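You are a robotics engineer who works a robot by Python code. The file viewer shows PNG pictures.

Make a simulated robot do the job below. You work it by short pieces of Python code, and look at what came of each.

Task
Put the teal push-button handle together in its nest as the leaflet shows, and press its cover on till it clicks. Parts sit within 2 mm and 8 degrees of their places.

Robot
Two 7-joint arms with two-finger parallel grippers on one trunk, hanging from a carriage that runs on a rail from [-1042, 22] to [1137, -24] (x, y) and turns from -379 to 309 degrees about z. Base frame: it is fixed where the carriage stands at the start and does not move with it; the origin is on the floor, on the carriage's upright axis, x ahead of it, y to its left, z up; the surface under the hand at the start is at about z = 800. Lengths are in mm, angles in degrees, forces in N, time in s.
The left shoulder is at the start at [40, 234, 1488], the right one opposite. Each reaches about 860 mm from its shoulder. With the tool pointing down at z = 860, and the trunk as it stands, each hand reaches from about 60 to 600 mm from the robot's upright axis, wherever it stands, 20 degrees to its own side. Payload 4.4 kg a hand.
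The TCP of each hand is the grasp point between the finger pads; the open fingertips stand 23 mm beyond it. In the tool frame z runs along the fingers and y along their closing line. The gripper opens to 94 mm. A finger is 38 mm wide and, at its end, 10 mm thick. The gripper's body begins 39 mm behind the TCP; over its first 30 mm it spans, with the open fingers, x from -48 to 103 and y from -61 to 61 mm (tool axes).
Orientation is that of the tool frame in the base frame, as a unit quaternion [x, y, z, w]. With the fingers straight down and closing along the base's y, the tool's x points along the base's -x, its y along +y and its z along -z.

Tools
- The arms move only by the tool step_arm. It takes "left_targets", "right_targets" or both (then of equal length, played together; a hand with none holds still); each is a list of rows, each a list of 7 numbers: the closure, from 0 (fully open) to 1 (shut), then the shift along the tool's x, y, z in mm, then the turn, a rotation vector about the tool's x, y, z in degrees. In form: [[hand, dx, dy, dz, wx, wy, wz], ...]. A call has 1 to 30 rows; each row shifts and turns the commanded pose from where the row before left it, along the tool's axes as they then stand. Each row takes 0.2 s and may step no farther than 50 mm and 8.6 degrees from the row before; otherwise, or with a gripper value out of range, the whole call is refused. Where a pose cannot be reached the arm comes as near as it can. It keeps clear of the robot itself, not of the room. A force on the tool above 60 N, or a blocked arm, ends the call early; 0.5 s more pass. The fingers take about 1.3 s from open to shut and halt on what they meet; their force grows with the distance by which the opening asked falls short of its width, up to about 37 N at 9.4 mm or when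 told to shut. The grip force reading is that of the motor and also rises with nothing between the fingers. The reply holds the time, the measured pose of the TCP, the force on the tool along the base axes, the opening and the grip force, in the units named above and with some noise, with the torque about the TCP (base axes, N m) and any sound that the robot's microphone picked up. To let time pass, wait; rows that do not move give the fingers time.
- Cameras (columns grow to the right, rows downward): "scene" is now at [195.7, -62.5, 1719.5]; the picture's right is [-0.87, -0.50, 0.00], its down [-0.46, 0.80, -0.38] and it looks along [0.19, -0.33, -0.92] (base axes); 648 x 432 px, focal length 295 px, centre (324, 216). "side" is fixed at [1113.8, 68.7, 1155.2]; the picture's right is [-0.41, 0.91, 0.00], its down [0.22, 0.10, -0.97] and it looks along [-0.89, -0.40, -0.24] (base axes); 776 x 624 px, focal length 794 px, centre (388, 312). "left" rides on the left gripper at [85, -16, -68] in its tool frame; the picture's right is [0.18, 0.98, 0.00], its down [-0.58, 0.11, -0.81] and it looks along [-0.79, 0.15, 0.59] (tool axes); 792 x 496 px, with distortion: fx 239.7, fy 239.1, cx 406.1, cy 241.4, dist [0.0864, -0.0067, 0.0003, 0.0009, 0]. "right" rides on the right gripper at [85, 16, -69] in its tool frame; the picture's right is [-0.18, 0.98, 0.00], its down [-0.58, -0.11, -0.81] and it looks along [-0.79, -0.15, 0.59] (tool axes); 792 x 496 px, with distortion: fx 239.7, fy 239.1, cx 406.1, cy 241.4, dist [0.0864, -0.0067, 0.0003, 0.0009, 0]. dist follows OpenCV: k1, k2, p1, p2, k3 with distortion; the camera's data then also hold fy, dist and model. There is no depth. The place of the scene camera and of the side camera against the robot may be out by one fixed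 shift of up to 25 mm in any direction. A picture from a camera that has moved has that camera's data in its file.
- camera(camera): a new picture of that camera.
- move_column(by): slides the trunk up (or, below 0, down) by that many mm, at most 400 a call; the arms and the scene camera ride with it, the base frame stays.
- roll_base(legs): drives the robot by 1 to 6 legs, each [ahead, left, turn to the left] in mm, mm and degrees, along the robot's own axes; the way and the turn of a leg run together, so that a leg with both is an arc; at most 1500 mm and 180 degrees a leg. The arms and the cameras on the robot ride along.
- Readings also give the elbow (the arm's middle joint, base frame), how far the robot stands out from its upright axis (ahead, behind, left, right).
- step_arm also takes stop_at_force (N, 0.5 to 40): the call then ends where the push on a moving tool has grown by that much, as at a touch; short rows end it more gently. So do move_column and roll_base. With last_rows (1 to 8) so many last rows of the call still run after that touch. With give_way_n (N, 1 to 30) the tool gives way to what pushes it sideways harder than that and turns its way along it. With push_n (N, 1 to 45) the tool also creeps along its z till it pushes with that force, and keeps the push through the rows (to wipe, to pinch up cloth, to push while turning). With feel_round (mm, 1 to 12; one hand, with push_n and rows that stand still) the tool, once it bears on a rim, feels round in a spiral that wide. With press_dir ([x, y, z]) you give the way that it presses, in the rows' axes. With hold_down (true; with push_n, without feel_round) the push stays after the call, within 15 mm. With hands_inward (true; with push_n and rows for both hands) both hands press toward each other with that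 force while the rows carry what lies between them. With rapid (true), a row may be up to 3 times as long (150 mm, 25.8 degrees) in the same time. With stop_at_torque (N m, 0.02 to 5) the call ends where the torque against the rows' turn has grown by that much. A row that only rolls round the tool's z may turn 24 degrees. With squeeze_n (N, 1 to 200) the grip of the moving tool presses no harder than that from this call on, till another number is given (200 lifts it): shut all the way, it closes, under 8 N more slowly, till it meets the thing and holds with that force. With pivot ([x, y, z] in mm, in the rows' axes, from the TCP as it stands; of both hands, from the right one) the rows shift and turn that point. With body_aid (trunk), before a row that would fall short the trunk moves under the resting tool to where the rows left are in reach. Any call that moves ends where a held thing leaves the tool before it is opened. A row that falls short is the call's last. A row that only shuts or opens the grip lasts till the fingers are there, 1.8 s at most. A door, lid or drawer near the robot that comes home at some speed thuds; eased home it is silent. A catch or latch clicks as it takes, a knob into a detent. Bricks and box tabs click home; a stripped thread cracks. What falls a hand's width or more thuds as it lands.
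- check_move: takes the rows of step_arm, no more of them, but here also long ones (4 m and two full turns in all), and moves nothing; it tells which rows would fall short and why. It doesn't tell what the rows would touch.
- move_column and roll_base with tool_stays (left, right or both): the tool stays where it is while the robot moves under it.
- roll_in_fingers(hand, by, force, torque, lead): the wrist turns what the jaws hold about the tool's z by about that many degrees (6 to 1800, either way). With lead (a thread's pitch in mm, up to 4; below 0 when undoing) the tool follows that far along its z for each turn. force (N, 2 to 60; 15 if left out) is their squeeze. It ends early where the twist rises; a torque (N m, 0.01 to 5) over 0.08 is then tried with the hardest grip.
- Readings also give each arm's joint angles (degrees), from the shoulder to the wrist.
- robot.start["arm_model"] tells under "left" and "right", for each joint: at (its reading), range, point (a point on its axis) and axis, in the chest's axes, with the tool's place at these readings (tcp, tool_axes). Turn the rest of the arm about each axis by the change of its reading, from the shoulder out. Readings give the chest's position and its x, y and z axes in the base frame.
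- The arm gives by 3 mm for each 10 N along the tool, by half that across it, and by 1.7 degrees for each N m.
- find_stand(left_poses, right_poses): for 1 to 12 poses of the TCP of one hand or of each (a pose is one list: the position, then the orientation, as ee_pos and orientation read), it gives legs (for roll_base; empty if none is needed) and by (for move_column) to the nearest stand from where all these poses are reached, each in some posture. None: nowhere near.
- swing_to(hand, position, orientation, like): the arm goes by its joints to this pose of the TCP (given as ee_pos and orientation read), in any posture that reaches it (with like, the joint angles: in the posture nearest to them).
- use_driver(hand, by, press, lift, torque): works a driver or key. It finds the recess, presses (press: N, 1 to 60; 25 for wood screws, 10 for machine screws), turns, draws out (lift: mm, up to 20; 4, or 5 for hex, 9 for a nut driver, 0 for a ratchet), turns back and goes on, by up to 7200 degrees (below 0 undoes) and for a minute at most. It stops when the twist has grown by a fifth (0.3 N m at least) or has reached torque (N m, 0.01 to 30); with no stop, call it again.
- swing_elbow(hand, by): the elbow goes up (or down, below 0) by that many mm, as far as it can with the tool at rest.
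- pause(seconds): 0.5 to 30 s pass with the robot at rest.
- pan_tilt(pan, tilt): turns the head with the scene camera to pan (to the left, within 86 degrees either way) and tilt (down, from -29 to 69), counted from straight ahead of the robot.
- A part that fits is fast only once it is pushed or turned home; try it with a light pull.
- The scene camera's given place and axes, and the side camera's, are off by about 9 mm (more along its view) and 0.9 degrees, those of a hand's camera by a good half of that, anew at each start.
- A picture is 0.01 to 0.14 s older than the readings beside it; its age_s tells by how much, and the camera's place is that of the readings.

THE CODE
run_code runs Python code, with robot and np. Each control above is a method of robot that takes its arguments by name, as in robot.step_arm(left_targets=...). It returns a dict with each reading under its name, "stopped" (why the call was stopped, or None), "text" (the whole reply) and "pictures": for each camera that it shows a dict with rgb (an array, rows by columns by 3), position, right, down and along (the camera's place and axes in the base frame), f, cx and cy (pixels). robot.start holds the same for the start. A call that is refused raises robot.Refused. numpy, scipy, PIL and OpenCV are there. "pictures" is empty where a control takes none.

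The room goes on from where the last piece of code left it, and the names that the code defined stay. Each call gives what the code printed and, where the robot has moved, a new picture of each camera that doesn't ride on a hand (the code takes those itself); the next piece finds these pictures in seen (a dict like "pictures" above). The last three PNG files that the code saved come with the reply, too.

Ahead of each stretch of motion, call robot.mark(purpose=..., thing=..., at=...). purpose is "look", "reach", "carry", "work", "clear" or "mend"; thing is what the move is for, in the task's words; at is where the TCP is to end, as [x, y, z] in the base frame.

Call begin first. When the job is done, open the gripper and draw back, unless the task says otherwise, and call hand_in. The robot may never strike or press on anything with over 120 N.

Request:
begin()

```text
The code runs in /workdir/runs/start0.
clock: 0.0
left_ee_pos: [443.1, -72.5, 1101.4]
left_orientation: [0.0, 1.0, 0.0, 0.0]
left_wrist_force: [-0.4, 0.3, 0.1]
left_moment: [0.04, -0.02, -0.02]
left_grip_width: 93.9
left_grip_force: 0.1
left_joint angles: [41.3, 1.5, -64.2, 86.3, 38.2, -102.7, 66.8]
left_elbow: [296.3, 216.1, 1212.3]
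right_ee_pos: [315.8, -396.8, 1057.7]
right_orientation: [-0.001, 1.0, -0.001, -0.001]
right_wrist_force: [0.4, -0.3, -0.3]
right_moment: [0.0, 0.0, 0.01]
right_grip_width: 94.0
right_grip_force: 0.1
right_joint angles: [-4.1, 65.1, -28.2, 117.8, 51.8, -76.3, 38.0]
right_elbow: [56.0, -567.1, 1314.5]
trunk travel left (down, up): [-625.0, 145.0]
robot x, y, heading: [-2.2, 0.6, 0.1]
stands out: [493.0, 94.0, 304.0, 651.0]
chest position: [0.6, -1.3, 1488.0]
chest axes: [[1.0, 0.0, 0.0], [0.0, 1.0, 0.0], [0.0, 0.0, 1.0]]
head pan, tilt: [-60.3, 67.5]
at 0 s; pictures: scene, side
```

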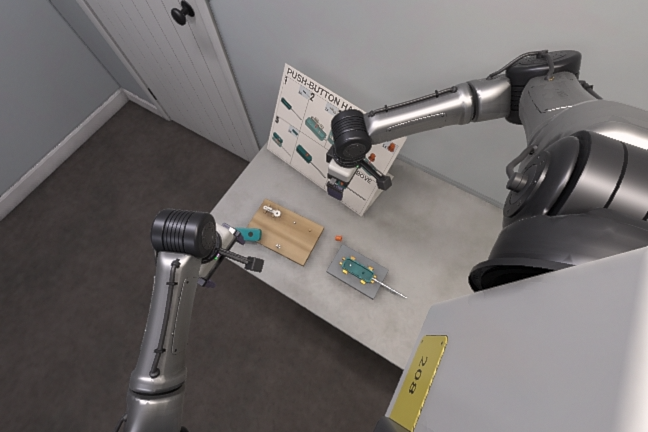

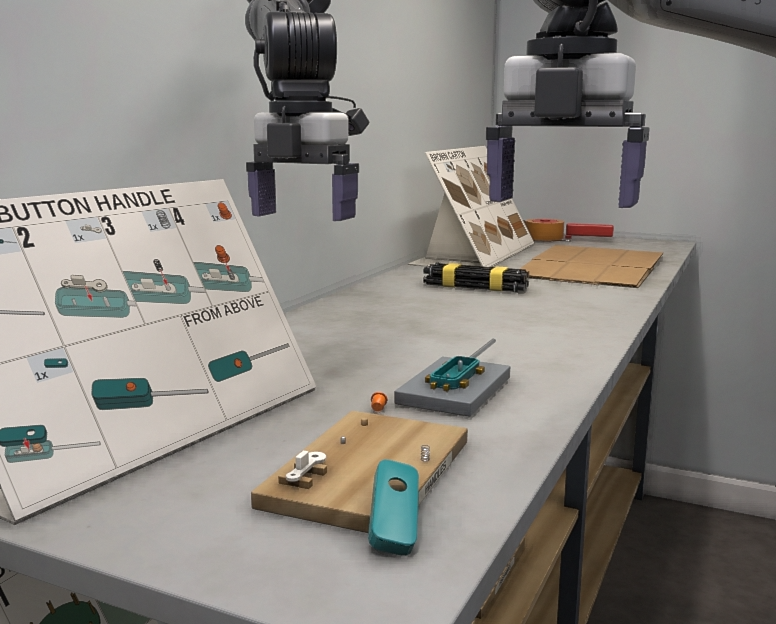

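```python
from PIL import Image
import cv2, os
print(os.getcwd())
print(robot.start.keys())
P={}
for c in ['scene','side','left','right']:
    r=robot.camera(camera=c)
    p=r['pictures'][c]; P[c]=p
    print(c,{k:v for k,v in p.items() if k!='rgb'})
    Image.fromarray(p['rgb']).save(f'{c}0.png')
def crop(p,box,s,name):
    im=Image.fromarray(p['rgb'] if isinstance(p,dict) else p).crop(box)
    im=im.resize((int(im.width*s),int(im.height*s)),Image.BICUBIC); im.save(name)
crop(P['side'],(0,170,330,530),3,'leaf.png')
print(robot.start['arm_model'])
```

```text
/workdir/runs/start0
dict_keys(['stopped', 'text', 'clock', 'left_ee_pos', 'left_orientation', 'left_wrist_force', 'left_moment', 'left_grip_width', 'left_grip_force', 'left_joint angles', 'left_elbow', 'right_ee_pos', 'right_orientation', 'right_wrist_force', 'right_moment', 'right_grip_width', 'right_grip_force', 'right_joint angles', 'right_elbow', 'trunk travel left (down, up)', 'robot x, y, heading', 'stands out', 'chest position', 'chest axes', 'head pan, tilt', 'pictures', 'arm_model'])
scene {'position': array([ 195.7,  -62.5, 1719.5]), 'right': array([-0.8689, -0.4951,  0.    ]), 'down': array([-0.4574,  0.8027, -0.3826]), 'along': array([ 0.1894, -0.3324, -0.9239]), 'f': 295.2, 'cx': 324.0, 'cy': 216.0, 'age_s': 0.045}
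side {'position': array([1113.8,   68.7, 1155.2]), 'right': array([-0.4072,  0.9133,  0.    ]), 'down': array([ 0.2154,  0.096 , -0.9718]), 'along': array([-0.8876, -0.3957, -0.2358]), 'f': 794.3, 'cx': 388.0, 'cy': 312.0, 'age_s': 0.062}
left {'position': array([ 357.5,  -88.8, 1169.5]), 'right': array([-1.838e-01,  9.830e-01,  5.000e-04]), 'down': array([0.5808, 0.1082, 0.8069]), 'along': array([ 0.793 ,  0.1485, -0.5908]), 'f': 239.7, 'cx': 406.1, 'cy': 241.4, 'fy': 239.1, 'dist': array([ 0.0864, -0.0067,  0.0003,  0.0009,  0.    ]), 'model': 'radial', 'age_s': 0.03}
right {'position': array([ 230.1, -378.2, 1125.1]), 'right': array([ 0.1822,  0.9832, -0.0016]), 'down': array([ 0.582 , -0.1066,  0.8062]), 'along': array([ 0.7924, -0.1478, -0.5918]), 'f': 239.7, 'cx': 406.1, 'cy': 241.4, 'fy': 239.1, 'dist': array([ 0.0864, -0.0067,  0.0003,  0.0009,  0.    ]), 'model': 'radial', 'age_s': 0.045}
{'left': {'at': [41.3, 1.54, -64.24, 86.3, 38.2, -102.7, 66.82], 'range': [[-66.0, 170.0], [-23.0, 147.0], [-147.0, 147.0], [2.0, 144.0], [-164.0, 164.0], [-115.0, 115.0], [-172.0, 172.0]], 'point': [[40.0, 161.4, 0.0], [40.0, 234.4, 0.0], [114.1, 237.4, -84.4], [297.8, 216.3, -272.8], [357.7, 125.5, -273.9], [442.8, -72.9, -225.3], [442.8, -72.9, -280.3]], 'axis': [[0.0, -1.0, 0.0], [0.7512, 0.0, 0.66], [-0.6598, -0.0269, 0.751], [-0.6689, -0.4344, -0.6033], [-0.3843, 0.8967, -0.2196], [-0.9192, -0.3939, 0.0], [0.0001, -0.0002, 1.0]], 'slides': [False, False, False, False, False, False, False], 'tcp': [442.8, -72.9, -387.3], 'tool_axes': [[-1.0, -0.0002, 0.0001], [-0.0002, 1.0, 0.0002], [-0.0001, 0.0002, -1.0]]}, 'right': {'at': [-4.12, 65.13, -28.17, 117.82, 51.8, -76.27, 37.99], 'range': [[-66.0, 170.0], [-23.0, 147.0], [-147.0, 147.0], [2.0, 144.0], [-164.0, 164.0], [-115.0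, 115.0], [-172.0, 172.0]], 'point': [[40.0, -161.4, 0.0], [40.0, -234.3, 0.0], [36.6, -336.3, -47.1], [55.2, -567.9, -172.4], [146.4, -527.7, -215.9], [315.6, -395.1, -268.6], [315.6, -395.2, -323.6]], 'axis': [[0.0, -1.0, 0.0], [-0.9974, 0.0, 0.0718], [-0.0302, -0.9073, -0.4194], [0.5283, -0.3707, 0.7639], [0.7645, 0.5991, -0.238], [0.617, -0.787, 0.0009], [0.0001, -0.0011, -1.0]], 'slides': [False, False, False, False, False, False, False], 'tcp': [315.6, -395.3, -430.6], 'tool_axes': [[-1.0, -0.0018, -0.0001], [-0.0018, 1.0, -0.0011], [0.0001, -0.0011, -1.0]]}}
at 0 s; pictures: left0.png, right0.png, leaf.png
```

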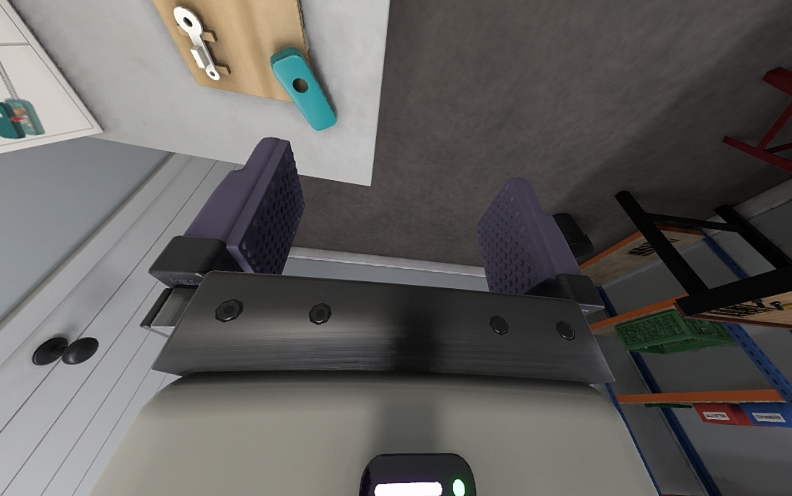

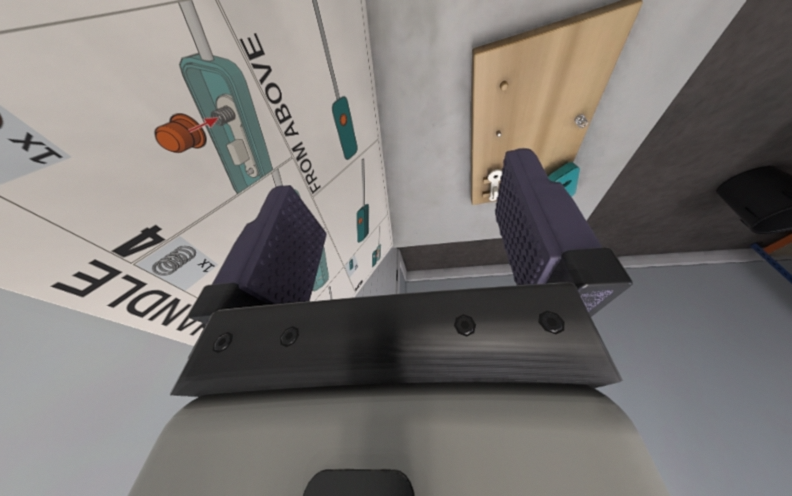

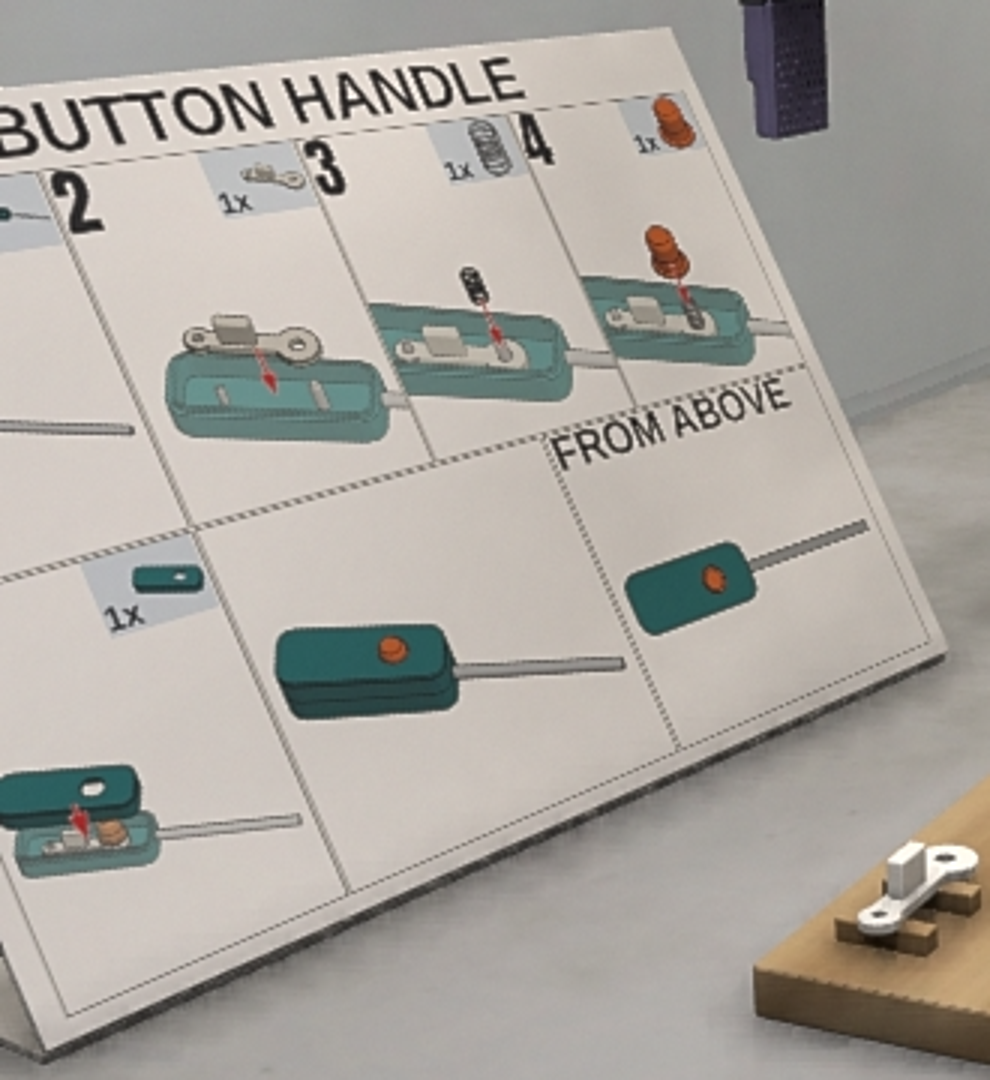

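```python
crop(P['side'],(240,320,540,570),4,'a.png')
crop(P['scene'],(220,170,420,320),6,'b.png')
crop(P['scene'],(255,55,415,220),6,'c.png')
```

```text
at 0 s; pictures: a.png, b.png, c.png
```

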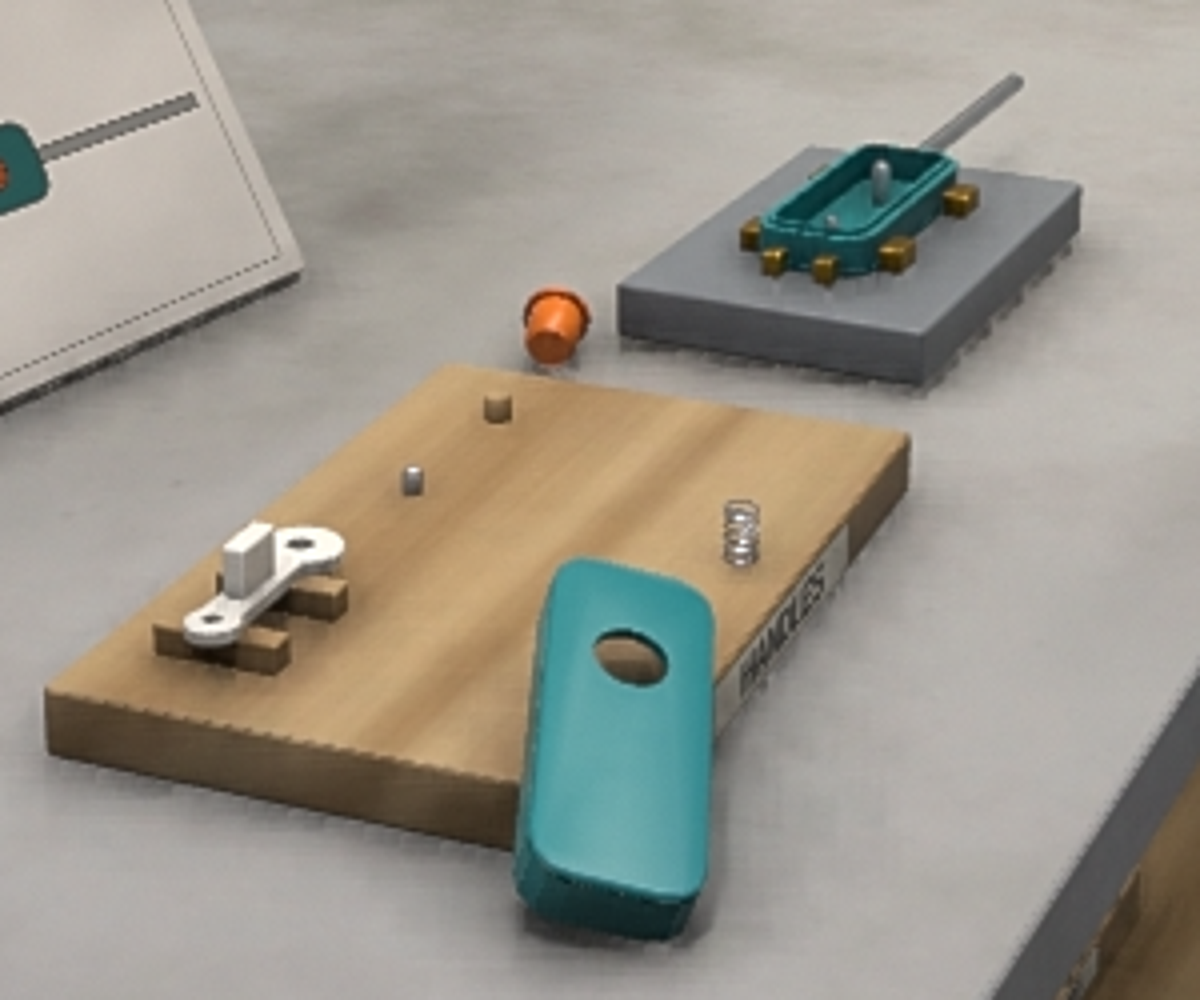

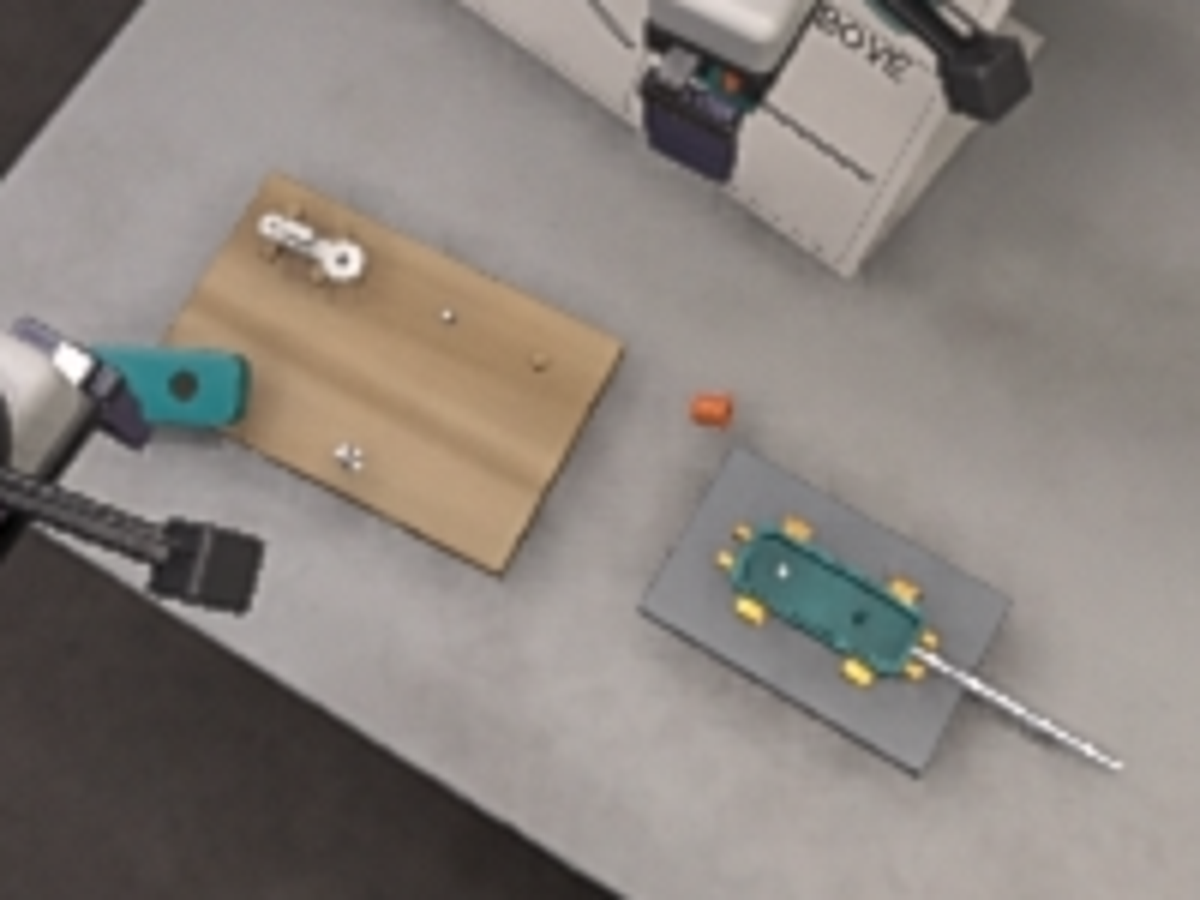

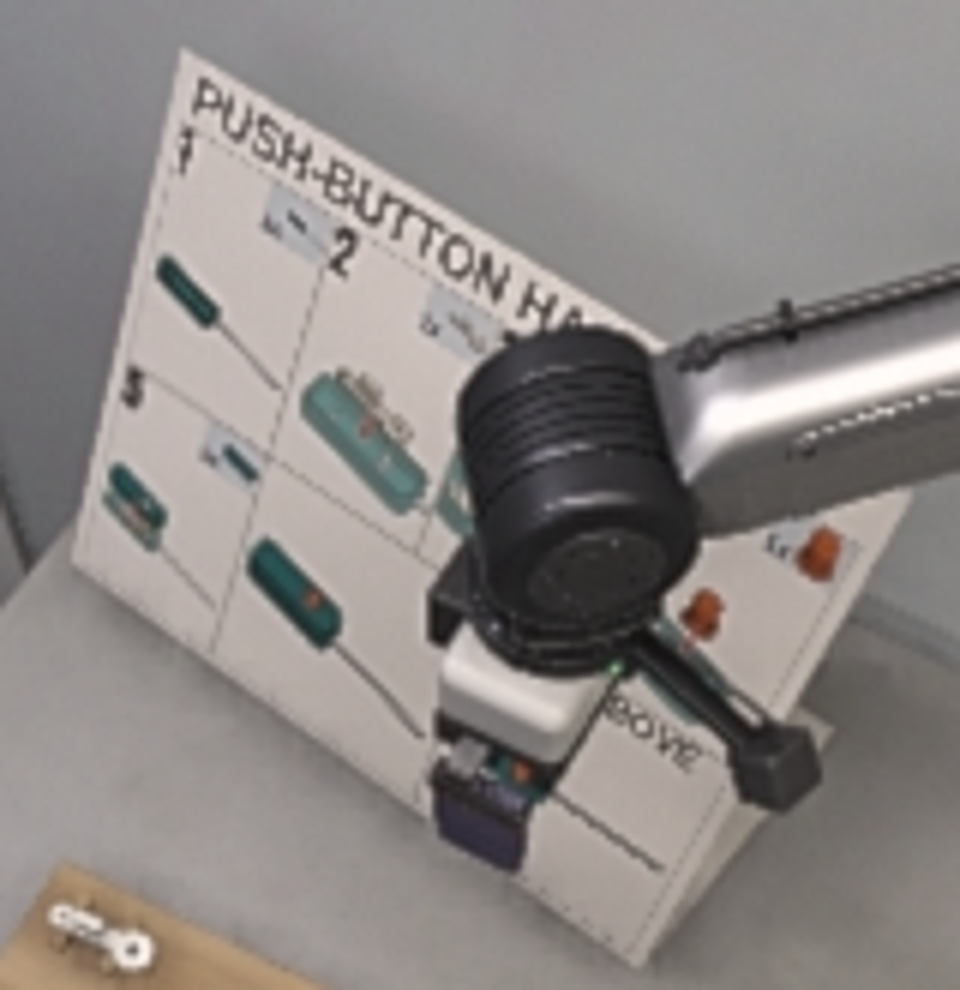

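```python
from scipy.spatial.transform import Rotation as Rot
np.set_printoptions(precision=2,suppress=True,linewidth=150)
def ray(p,u,v):
    if 'dist' in p:
        K=np.array([[p['f'],0,p['cx']],[0,p['fy'],p['cy']],[0,0,1]])
        x,y=cv2.undistortPointsIter(np.array([[[u,v]]],float),K,np.array(p['dist'],float),None,None,(3,50,1e-9))[0,0]
    else:
        x,y=(u-p['cx'])/p['f'],(v-p['cy'])/p['f']
    d=np.array(p['along'])+x*np.array(p['right'])+y*np.array(p['down'])
    return np.array(p['position'],float),d/np.linalg.norm(d)
def onz(p,u,v,z):
    o,d=ray(p,u,v); return o+d*(z-o[2])/d[2]
def proj(p,X):
    X=np.atleast_2d(X)-p['position']
    x=X@p['right']/(X@p['along']); y=X@p['down']/(X@p['along'])
    if 'dist' in p:
        k1,k2,p1,p2,k3=p['dist']; r2=x*x+y*y; g=1+k1*r2+k2*r2*r2+k3*r2**3
        x,y=x*g+2*p1*x*y+p2*(r2+2*x*x), y*g+p1*(r2+2*y*y)+2*p2*x*y
        return np.c_[x*p['f']+p['cx'],y*p['fy']+p['cy']]
    return np.c_[x*p['f']+p['cx'],y*p['f']+p['cy']]
def tri(obs):
    A=np.zeros((3,3));b=np.zeros(3);rs=[]
    for p,u,v in obs:
        o,d=ray(p,u,v);M=np.eye(3)-np.outer(d,d);A+=M;b+=M@o;rs.append((o,M))
    X=np.linalg.solve(A,b)
    return X,[round(np.linalg.norm(M@(X-o)),1) for o,M in rs]
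sd=lambda x,y:(P['side'],240+x/4,320+y/4)
sc=lambda x,y:(P['scene'],220+x/6,170+y/6)
pts={'lever big hole':(sd(301,544),sc(343,259)),'lever small':(sd(211,620),sc(270,226)),'spring':(sd(741,530),sc(348,457)),
'button':(sd(556,325),sc(712,410)),'pin':(sd(412,470),sc(448,316)),'peg':(sd(497,400),sc(540,362)),'coverhole':(sd(631,657),sc(184,385)),
'board c1':(sd(46,690),sc(275,173)),'board c2':(sd(450,366),sc(624,346)),'board c3':(sd(908,435),sc(503,573)),
'nest1':(sd(618,286),sc(738,448)),'nest2':(sd(922,334),sc(641,608)),'nest3':(sd(1081,187),sc(918,774)),'nest4':(sd(810,147),sc(1012,599)),
'smallpin':(sd(832,218),sc(783,571)),'bigpin':(sd(881,165),sc(859,619)),'rodend':(sd(1018,80),sc(1120,767))}
for k,v in pts.items(): print(k,*tri(v))
crop(P['left'],(140,0,380,150),5,'a.png')
crop(P['right'],(460,0,660,220),5,'b.png')
crop(P['right'],(120,0,380,300),4,'c.png')
```

```text
lever big hole [ 502.95 -295.24  848.08] [np.float64(15.2), np.float64(15.2)]
lever small [ 547.59 -292.79  847.96] [np.float64(14.5), np.float64(14.5)]
spring [ 444.12 -205.64  842.71] [np.float64(14.9), np.float64(14.9)]
button [ 295.   -323.99  829.3 ] [np.float64(15.3), np.float64(15.3)]
pin [ 439.6  -297.53  842.  ] [np.float64(14.6), np.float64(14.6)]
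peg [ 384.64 -299.73  840.95] [np.float64(14.5), np.float64(14.5)]
coverhole [ 535.75 -194.92  851.83] [np.float64(14.5), np.float64(14.5)]
board c1 [ 568.15 -324.32  834.17] [np.float64(15.0), np.float64(15.0)]
board c2 [ 351.65 -330.88  834.88] [np.float64(14.9), np.float64(14.9)]
board c3 [ 346.35 -195.26  832.54] [np.float64(14.6), np.float64(14.6)]
nest1 [ 273.25 -311.8   835.82] [np.float64(14.0), np.float64(14.0)]
nest2 [ 276.8  -214.05  835.24] [np.float64(14.4), np.float64(14.4)]
nest3 [ 121.38 -209.87  835.34] [np.float64(14.6), np.float64(14.6)]
nest4 [ 117.21 -308.46  837.32] [np.float64(15.4), np.float64(15.4)]
smallpin [ 222.91 -262.01  848.86] [np.float64(14.9), np.float64(14.9)]
bigpin [ 179.89 -259.47  853.78] [np.float64(13.5), np.float64(13.5)]
rodend [  39.66 -257.4   846.83] [np.float64(15.6), np.float64(15.6)]
at 0 s; pictures: a.png, b.png, c.png
```

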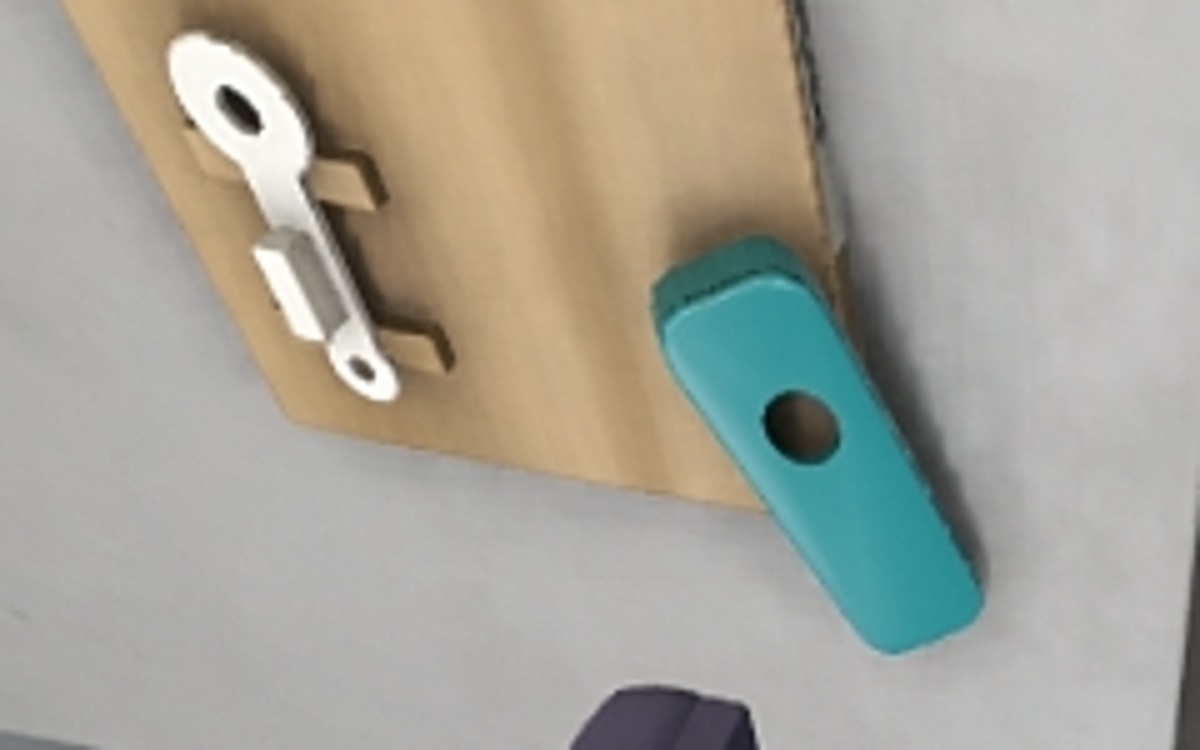

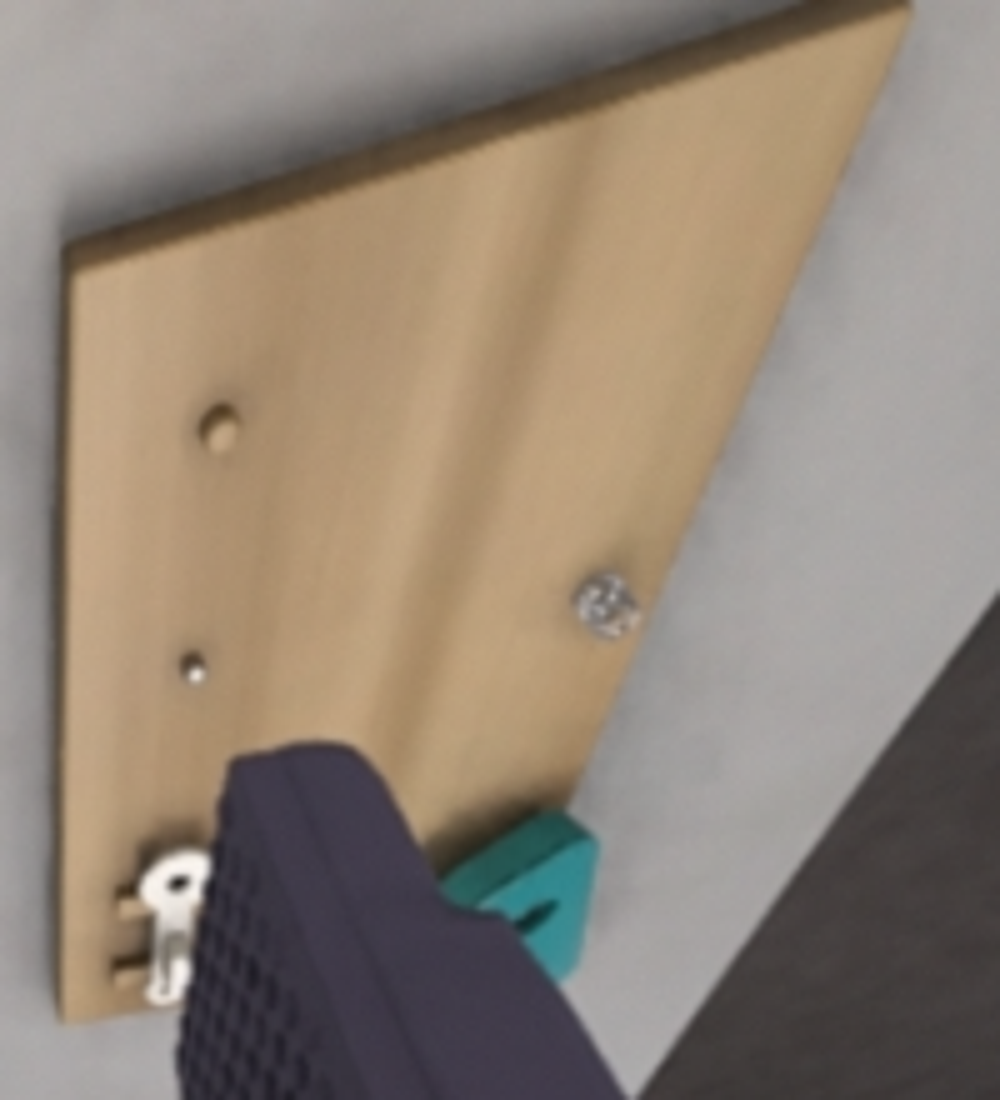

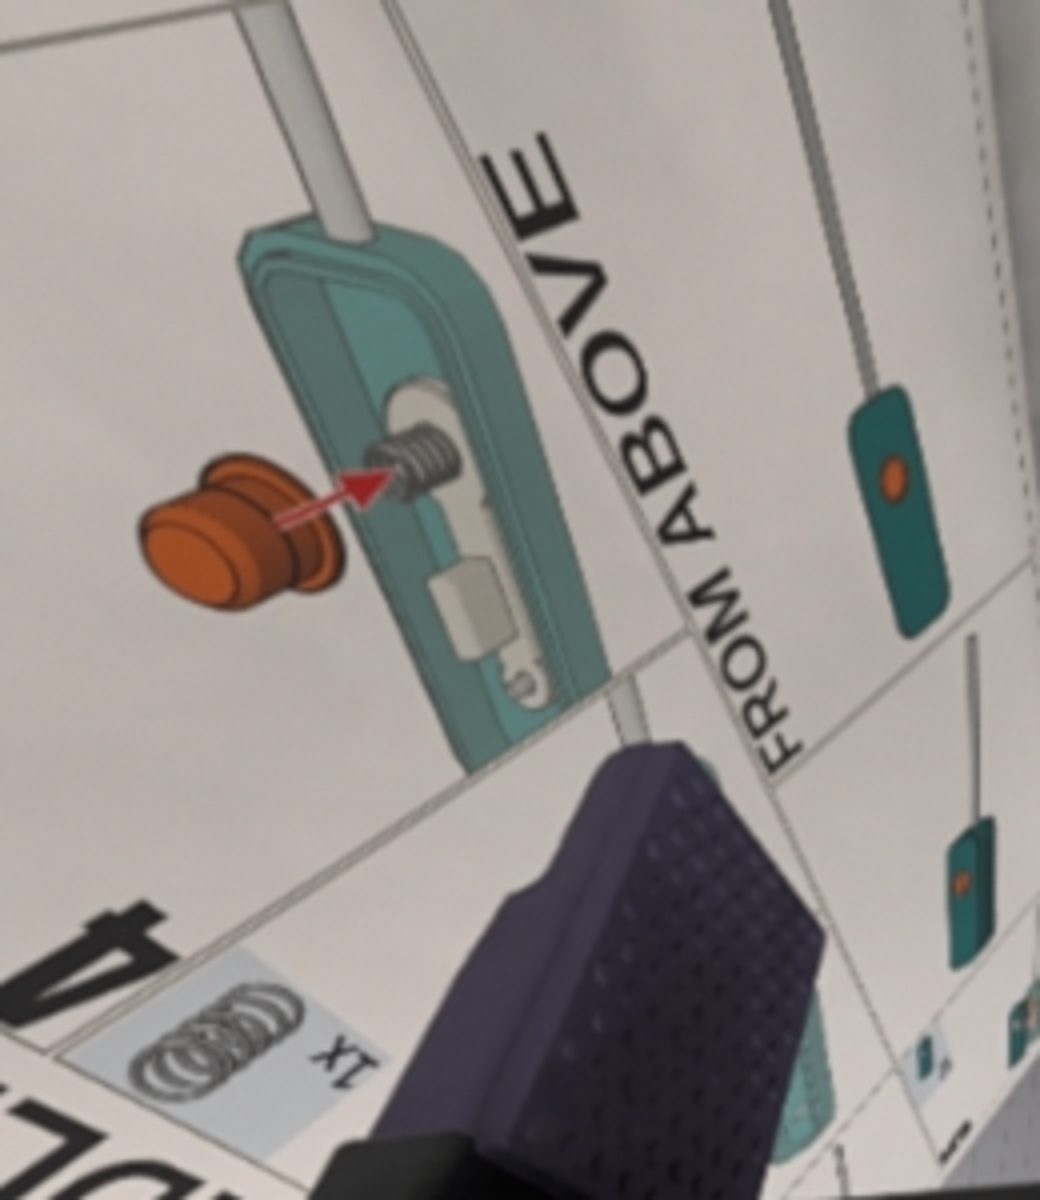

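```python
def snap(c,n=6):
    ps=[robot.camera(camera=c)['pictures'][c] for i in range(n)]
    p=dict(ps[-1]); p['rgb']=np.clip(np.mean([q['rgb'].astype(float) for q in ps],0)+.5,0,255).astype(np.uint8)
    for k in ['position','right','down','along']: p[k]=np.mean([q[k] for q in ps],0)
    p['spread']=np.std([q['position'] for q in ps],0)
    return p
for c in P:
    P[c]=snap(c,8); print(c,P[c]['position'],P[c]['spread'])
r=robot.camera(camera='right'); print(r.keys()); print(r['text'])
def gcrop(p,box,s,name,step=10,gamma=1.0,marks=None):
    a=p['rgb'] if isinstance(p,dict) else p
    x0,y0,x1,y1=box
    sub=a[y0:y1,x0:x1].astype(float)/255
    sub=(sub**gamma*255).astype(np.uint8)
    im=cv2.resize(sub,None,fx=s,fy=s,interpolation=cv2.INTER_CUBIC)
    im=np.ascontiguousarray(im)
    # coordinates: continuous, pixel i spans i..i+1
    for x in range((x0+step-1)//step*step,x1,step):
        X=int((x-x0)*s); cv2.line(im,(X,0),(X,8),(255,255,0),1); cv2.putText(im,str(x),(X+1,20),0,0.4,(255,255,0),1)
    for y in range((y0+step-1)//step*step,y1,step):
        Y=int((y-y0)*s); cv2.line(im,(0,Y),(8,Y),(255,255,0),1); cv2.putText(im,str(y),(10,Y+4),0,0.4,(255,255,0),1)
    if marks is not None:
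        for m in marks:
            cv2.circle(im,(int(round((m[0]-x0)*s*4)),int(round((m[1]-y0)*s*4))),6,(255,0,255),-1,cv2.LINE_AA,2)
    Image.fromarray(im).save(name)
gcrop(P['side'],(230,100,380,230),7,'a.png',gamma=0.6)
gcrop(P['side'],(470,100,670,220),6,'b.png',gamma=0.6)
gcrop(P['right'],(170,130,650,340),3,'c.png',step=20,gamma=0.55)
```

```text
scene [ 195.7  -62.5 1719.5] [0. 0. 0.]
side [1113.8   68.7 1155.2] [0. 0. 0.]
left [ 357.5  -88.8 1169.5] [0. 0. 0.]
right [ 230.1 -378.2 1125.1] [0. 0. 0.]
dict_keys(['stopped', 'text', 'taken', 'pictures'])
taken
at 0 s; pictures: a.png, b.png, c.png
```

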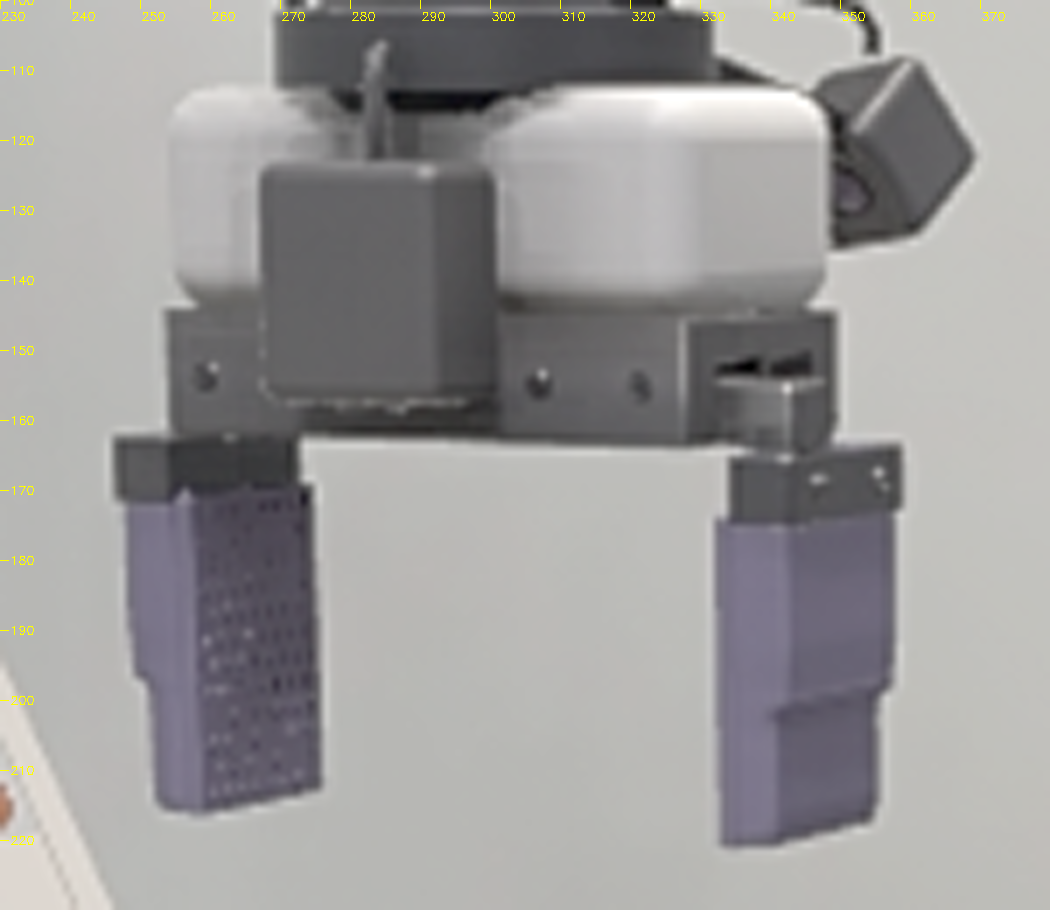

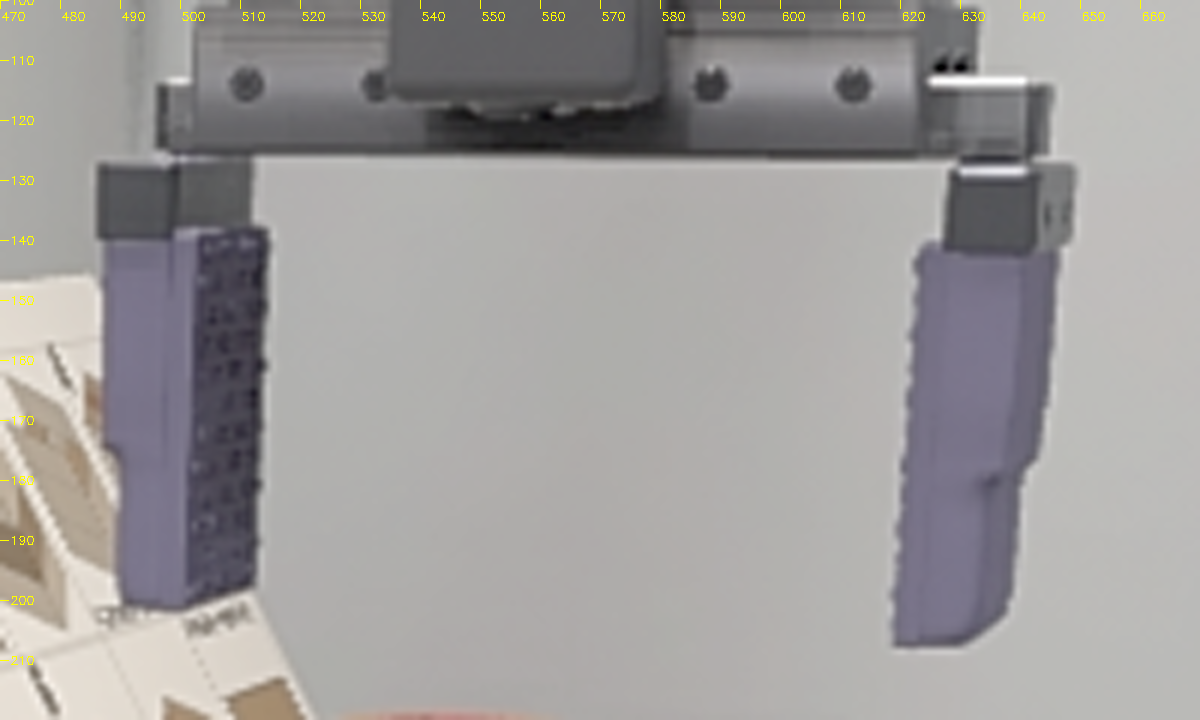

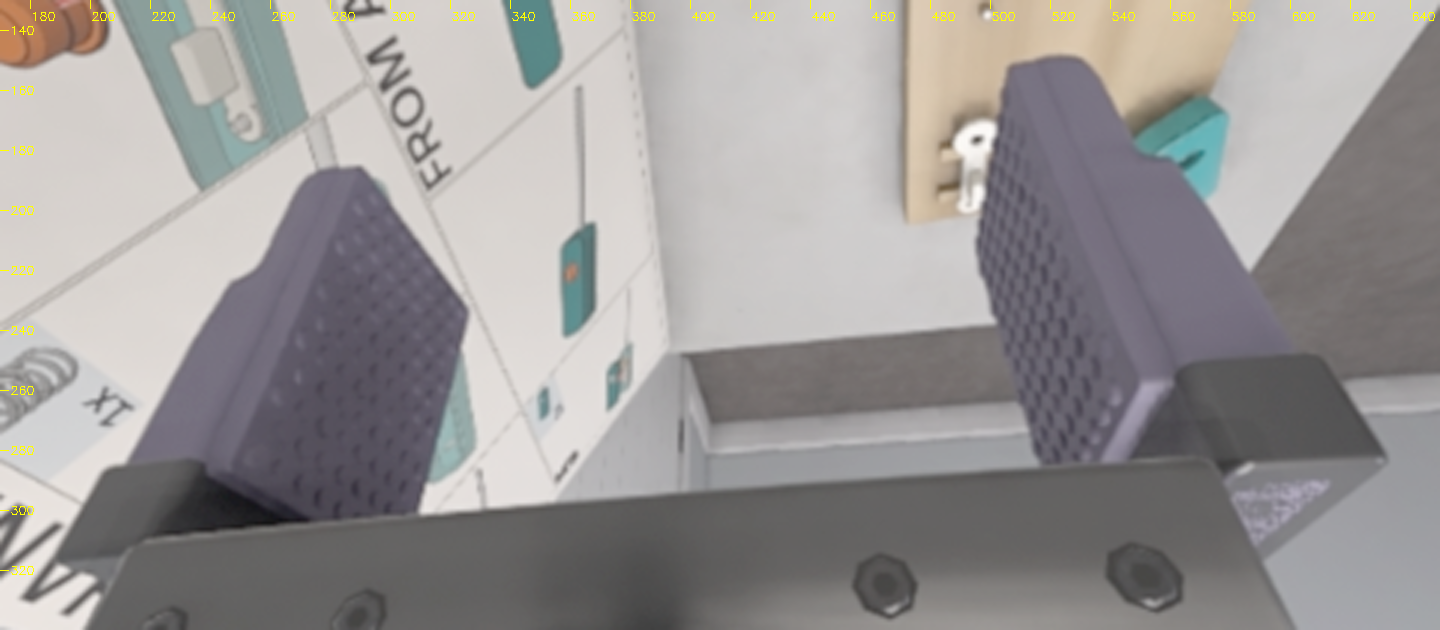

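```python
from scipy.optimize import least_squares
S=robot.start
def pose(r,h='right'):
    return np.array(r[h+'_ee_pos'],float),Rot.from_quat(r[h+'_orientation']).as_matrix()
for h in ['left','right']:
    t,R=pose(S,h); p=P[h]
    print(h,R.T@(p['position']-t),(R.T@np.c_[p['right'],p['down'],p['along']]).T.round(4).tolist())
    cs=np.array([[x,y,23] for x in (19,-19) for y in (-47,47)])
    print(cs.tolist()); print(proj(p,cs@R.T+t)); print('side',proj(P['side'],cs@R.T+t))
gcrop(P['left'],(170,120,620,320),3,'a.png',step=20,gamma=0.55)
gcrop(P['left'],(150,0,350,140),7,'b.png',gamma=1)
gcrop(P['side'],(385,330,520,425),10,'c.png',gamma=0.8)
```

```text
left [ 85.6 -16.3 -68.1] [[0.1838, 0.983, -0.0005], [-0.5808, 0.1082, -0.8069], [-0.793, 0.1485, 0.5908]]
[[19, -47, 23], [19, 47, 23], [-19, -47, 23], [-19, 47, 23]]
[[303.92 149.79]
 [511.5  182.54]
 [315.36 211.97]
 [477.12 231.66]]
side [[510.81 208.32]
 [619.8  213.28]
 [498.66 212.79]
 [612.74 218.28]]
right [ 85.8   18.64 -67.27] [[-0.1842, 0.9828, -0.0007], [-0.5802, -0.1094, -0.8071], [-0.7933, -0.1482, 0.5905]]
[[19, -47, 23], [19, 47, 23], [-19, -47, 23], [-19, 47, 23]]
[[295.91 184.78]
 [502.67 152.12]
 [331.3  233.37]
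 [492.6  213.66]]
side [[275.48 222.13]
 [345.19 226.43]
 [258.1  225.96]
 [329.74 230.59]]
at 0 s; pictures: a.png, b.png, c.png
```

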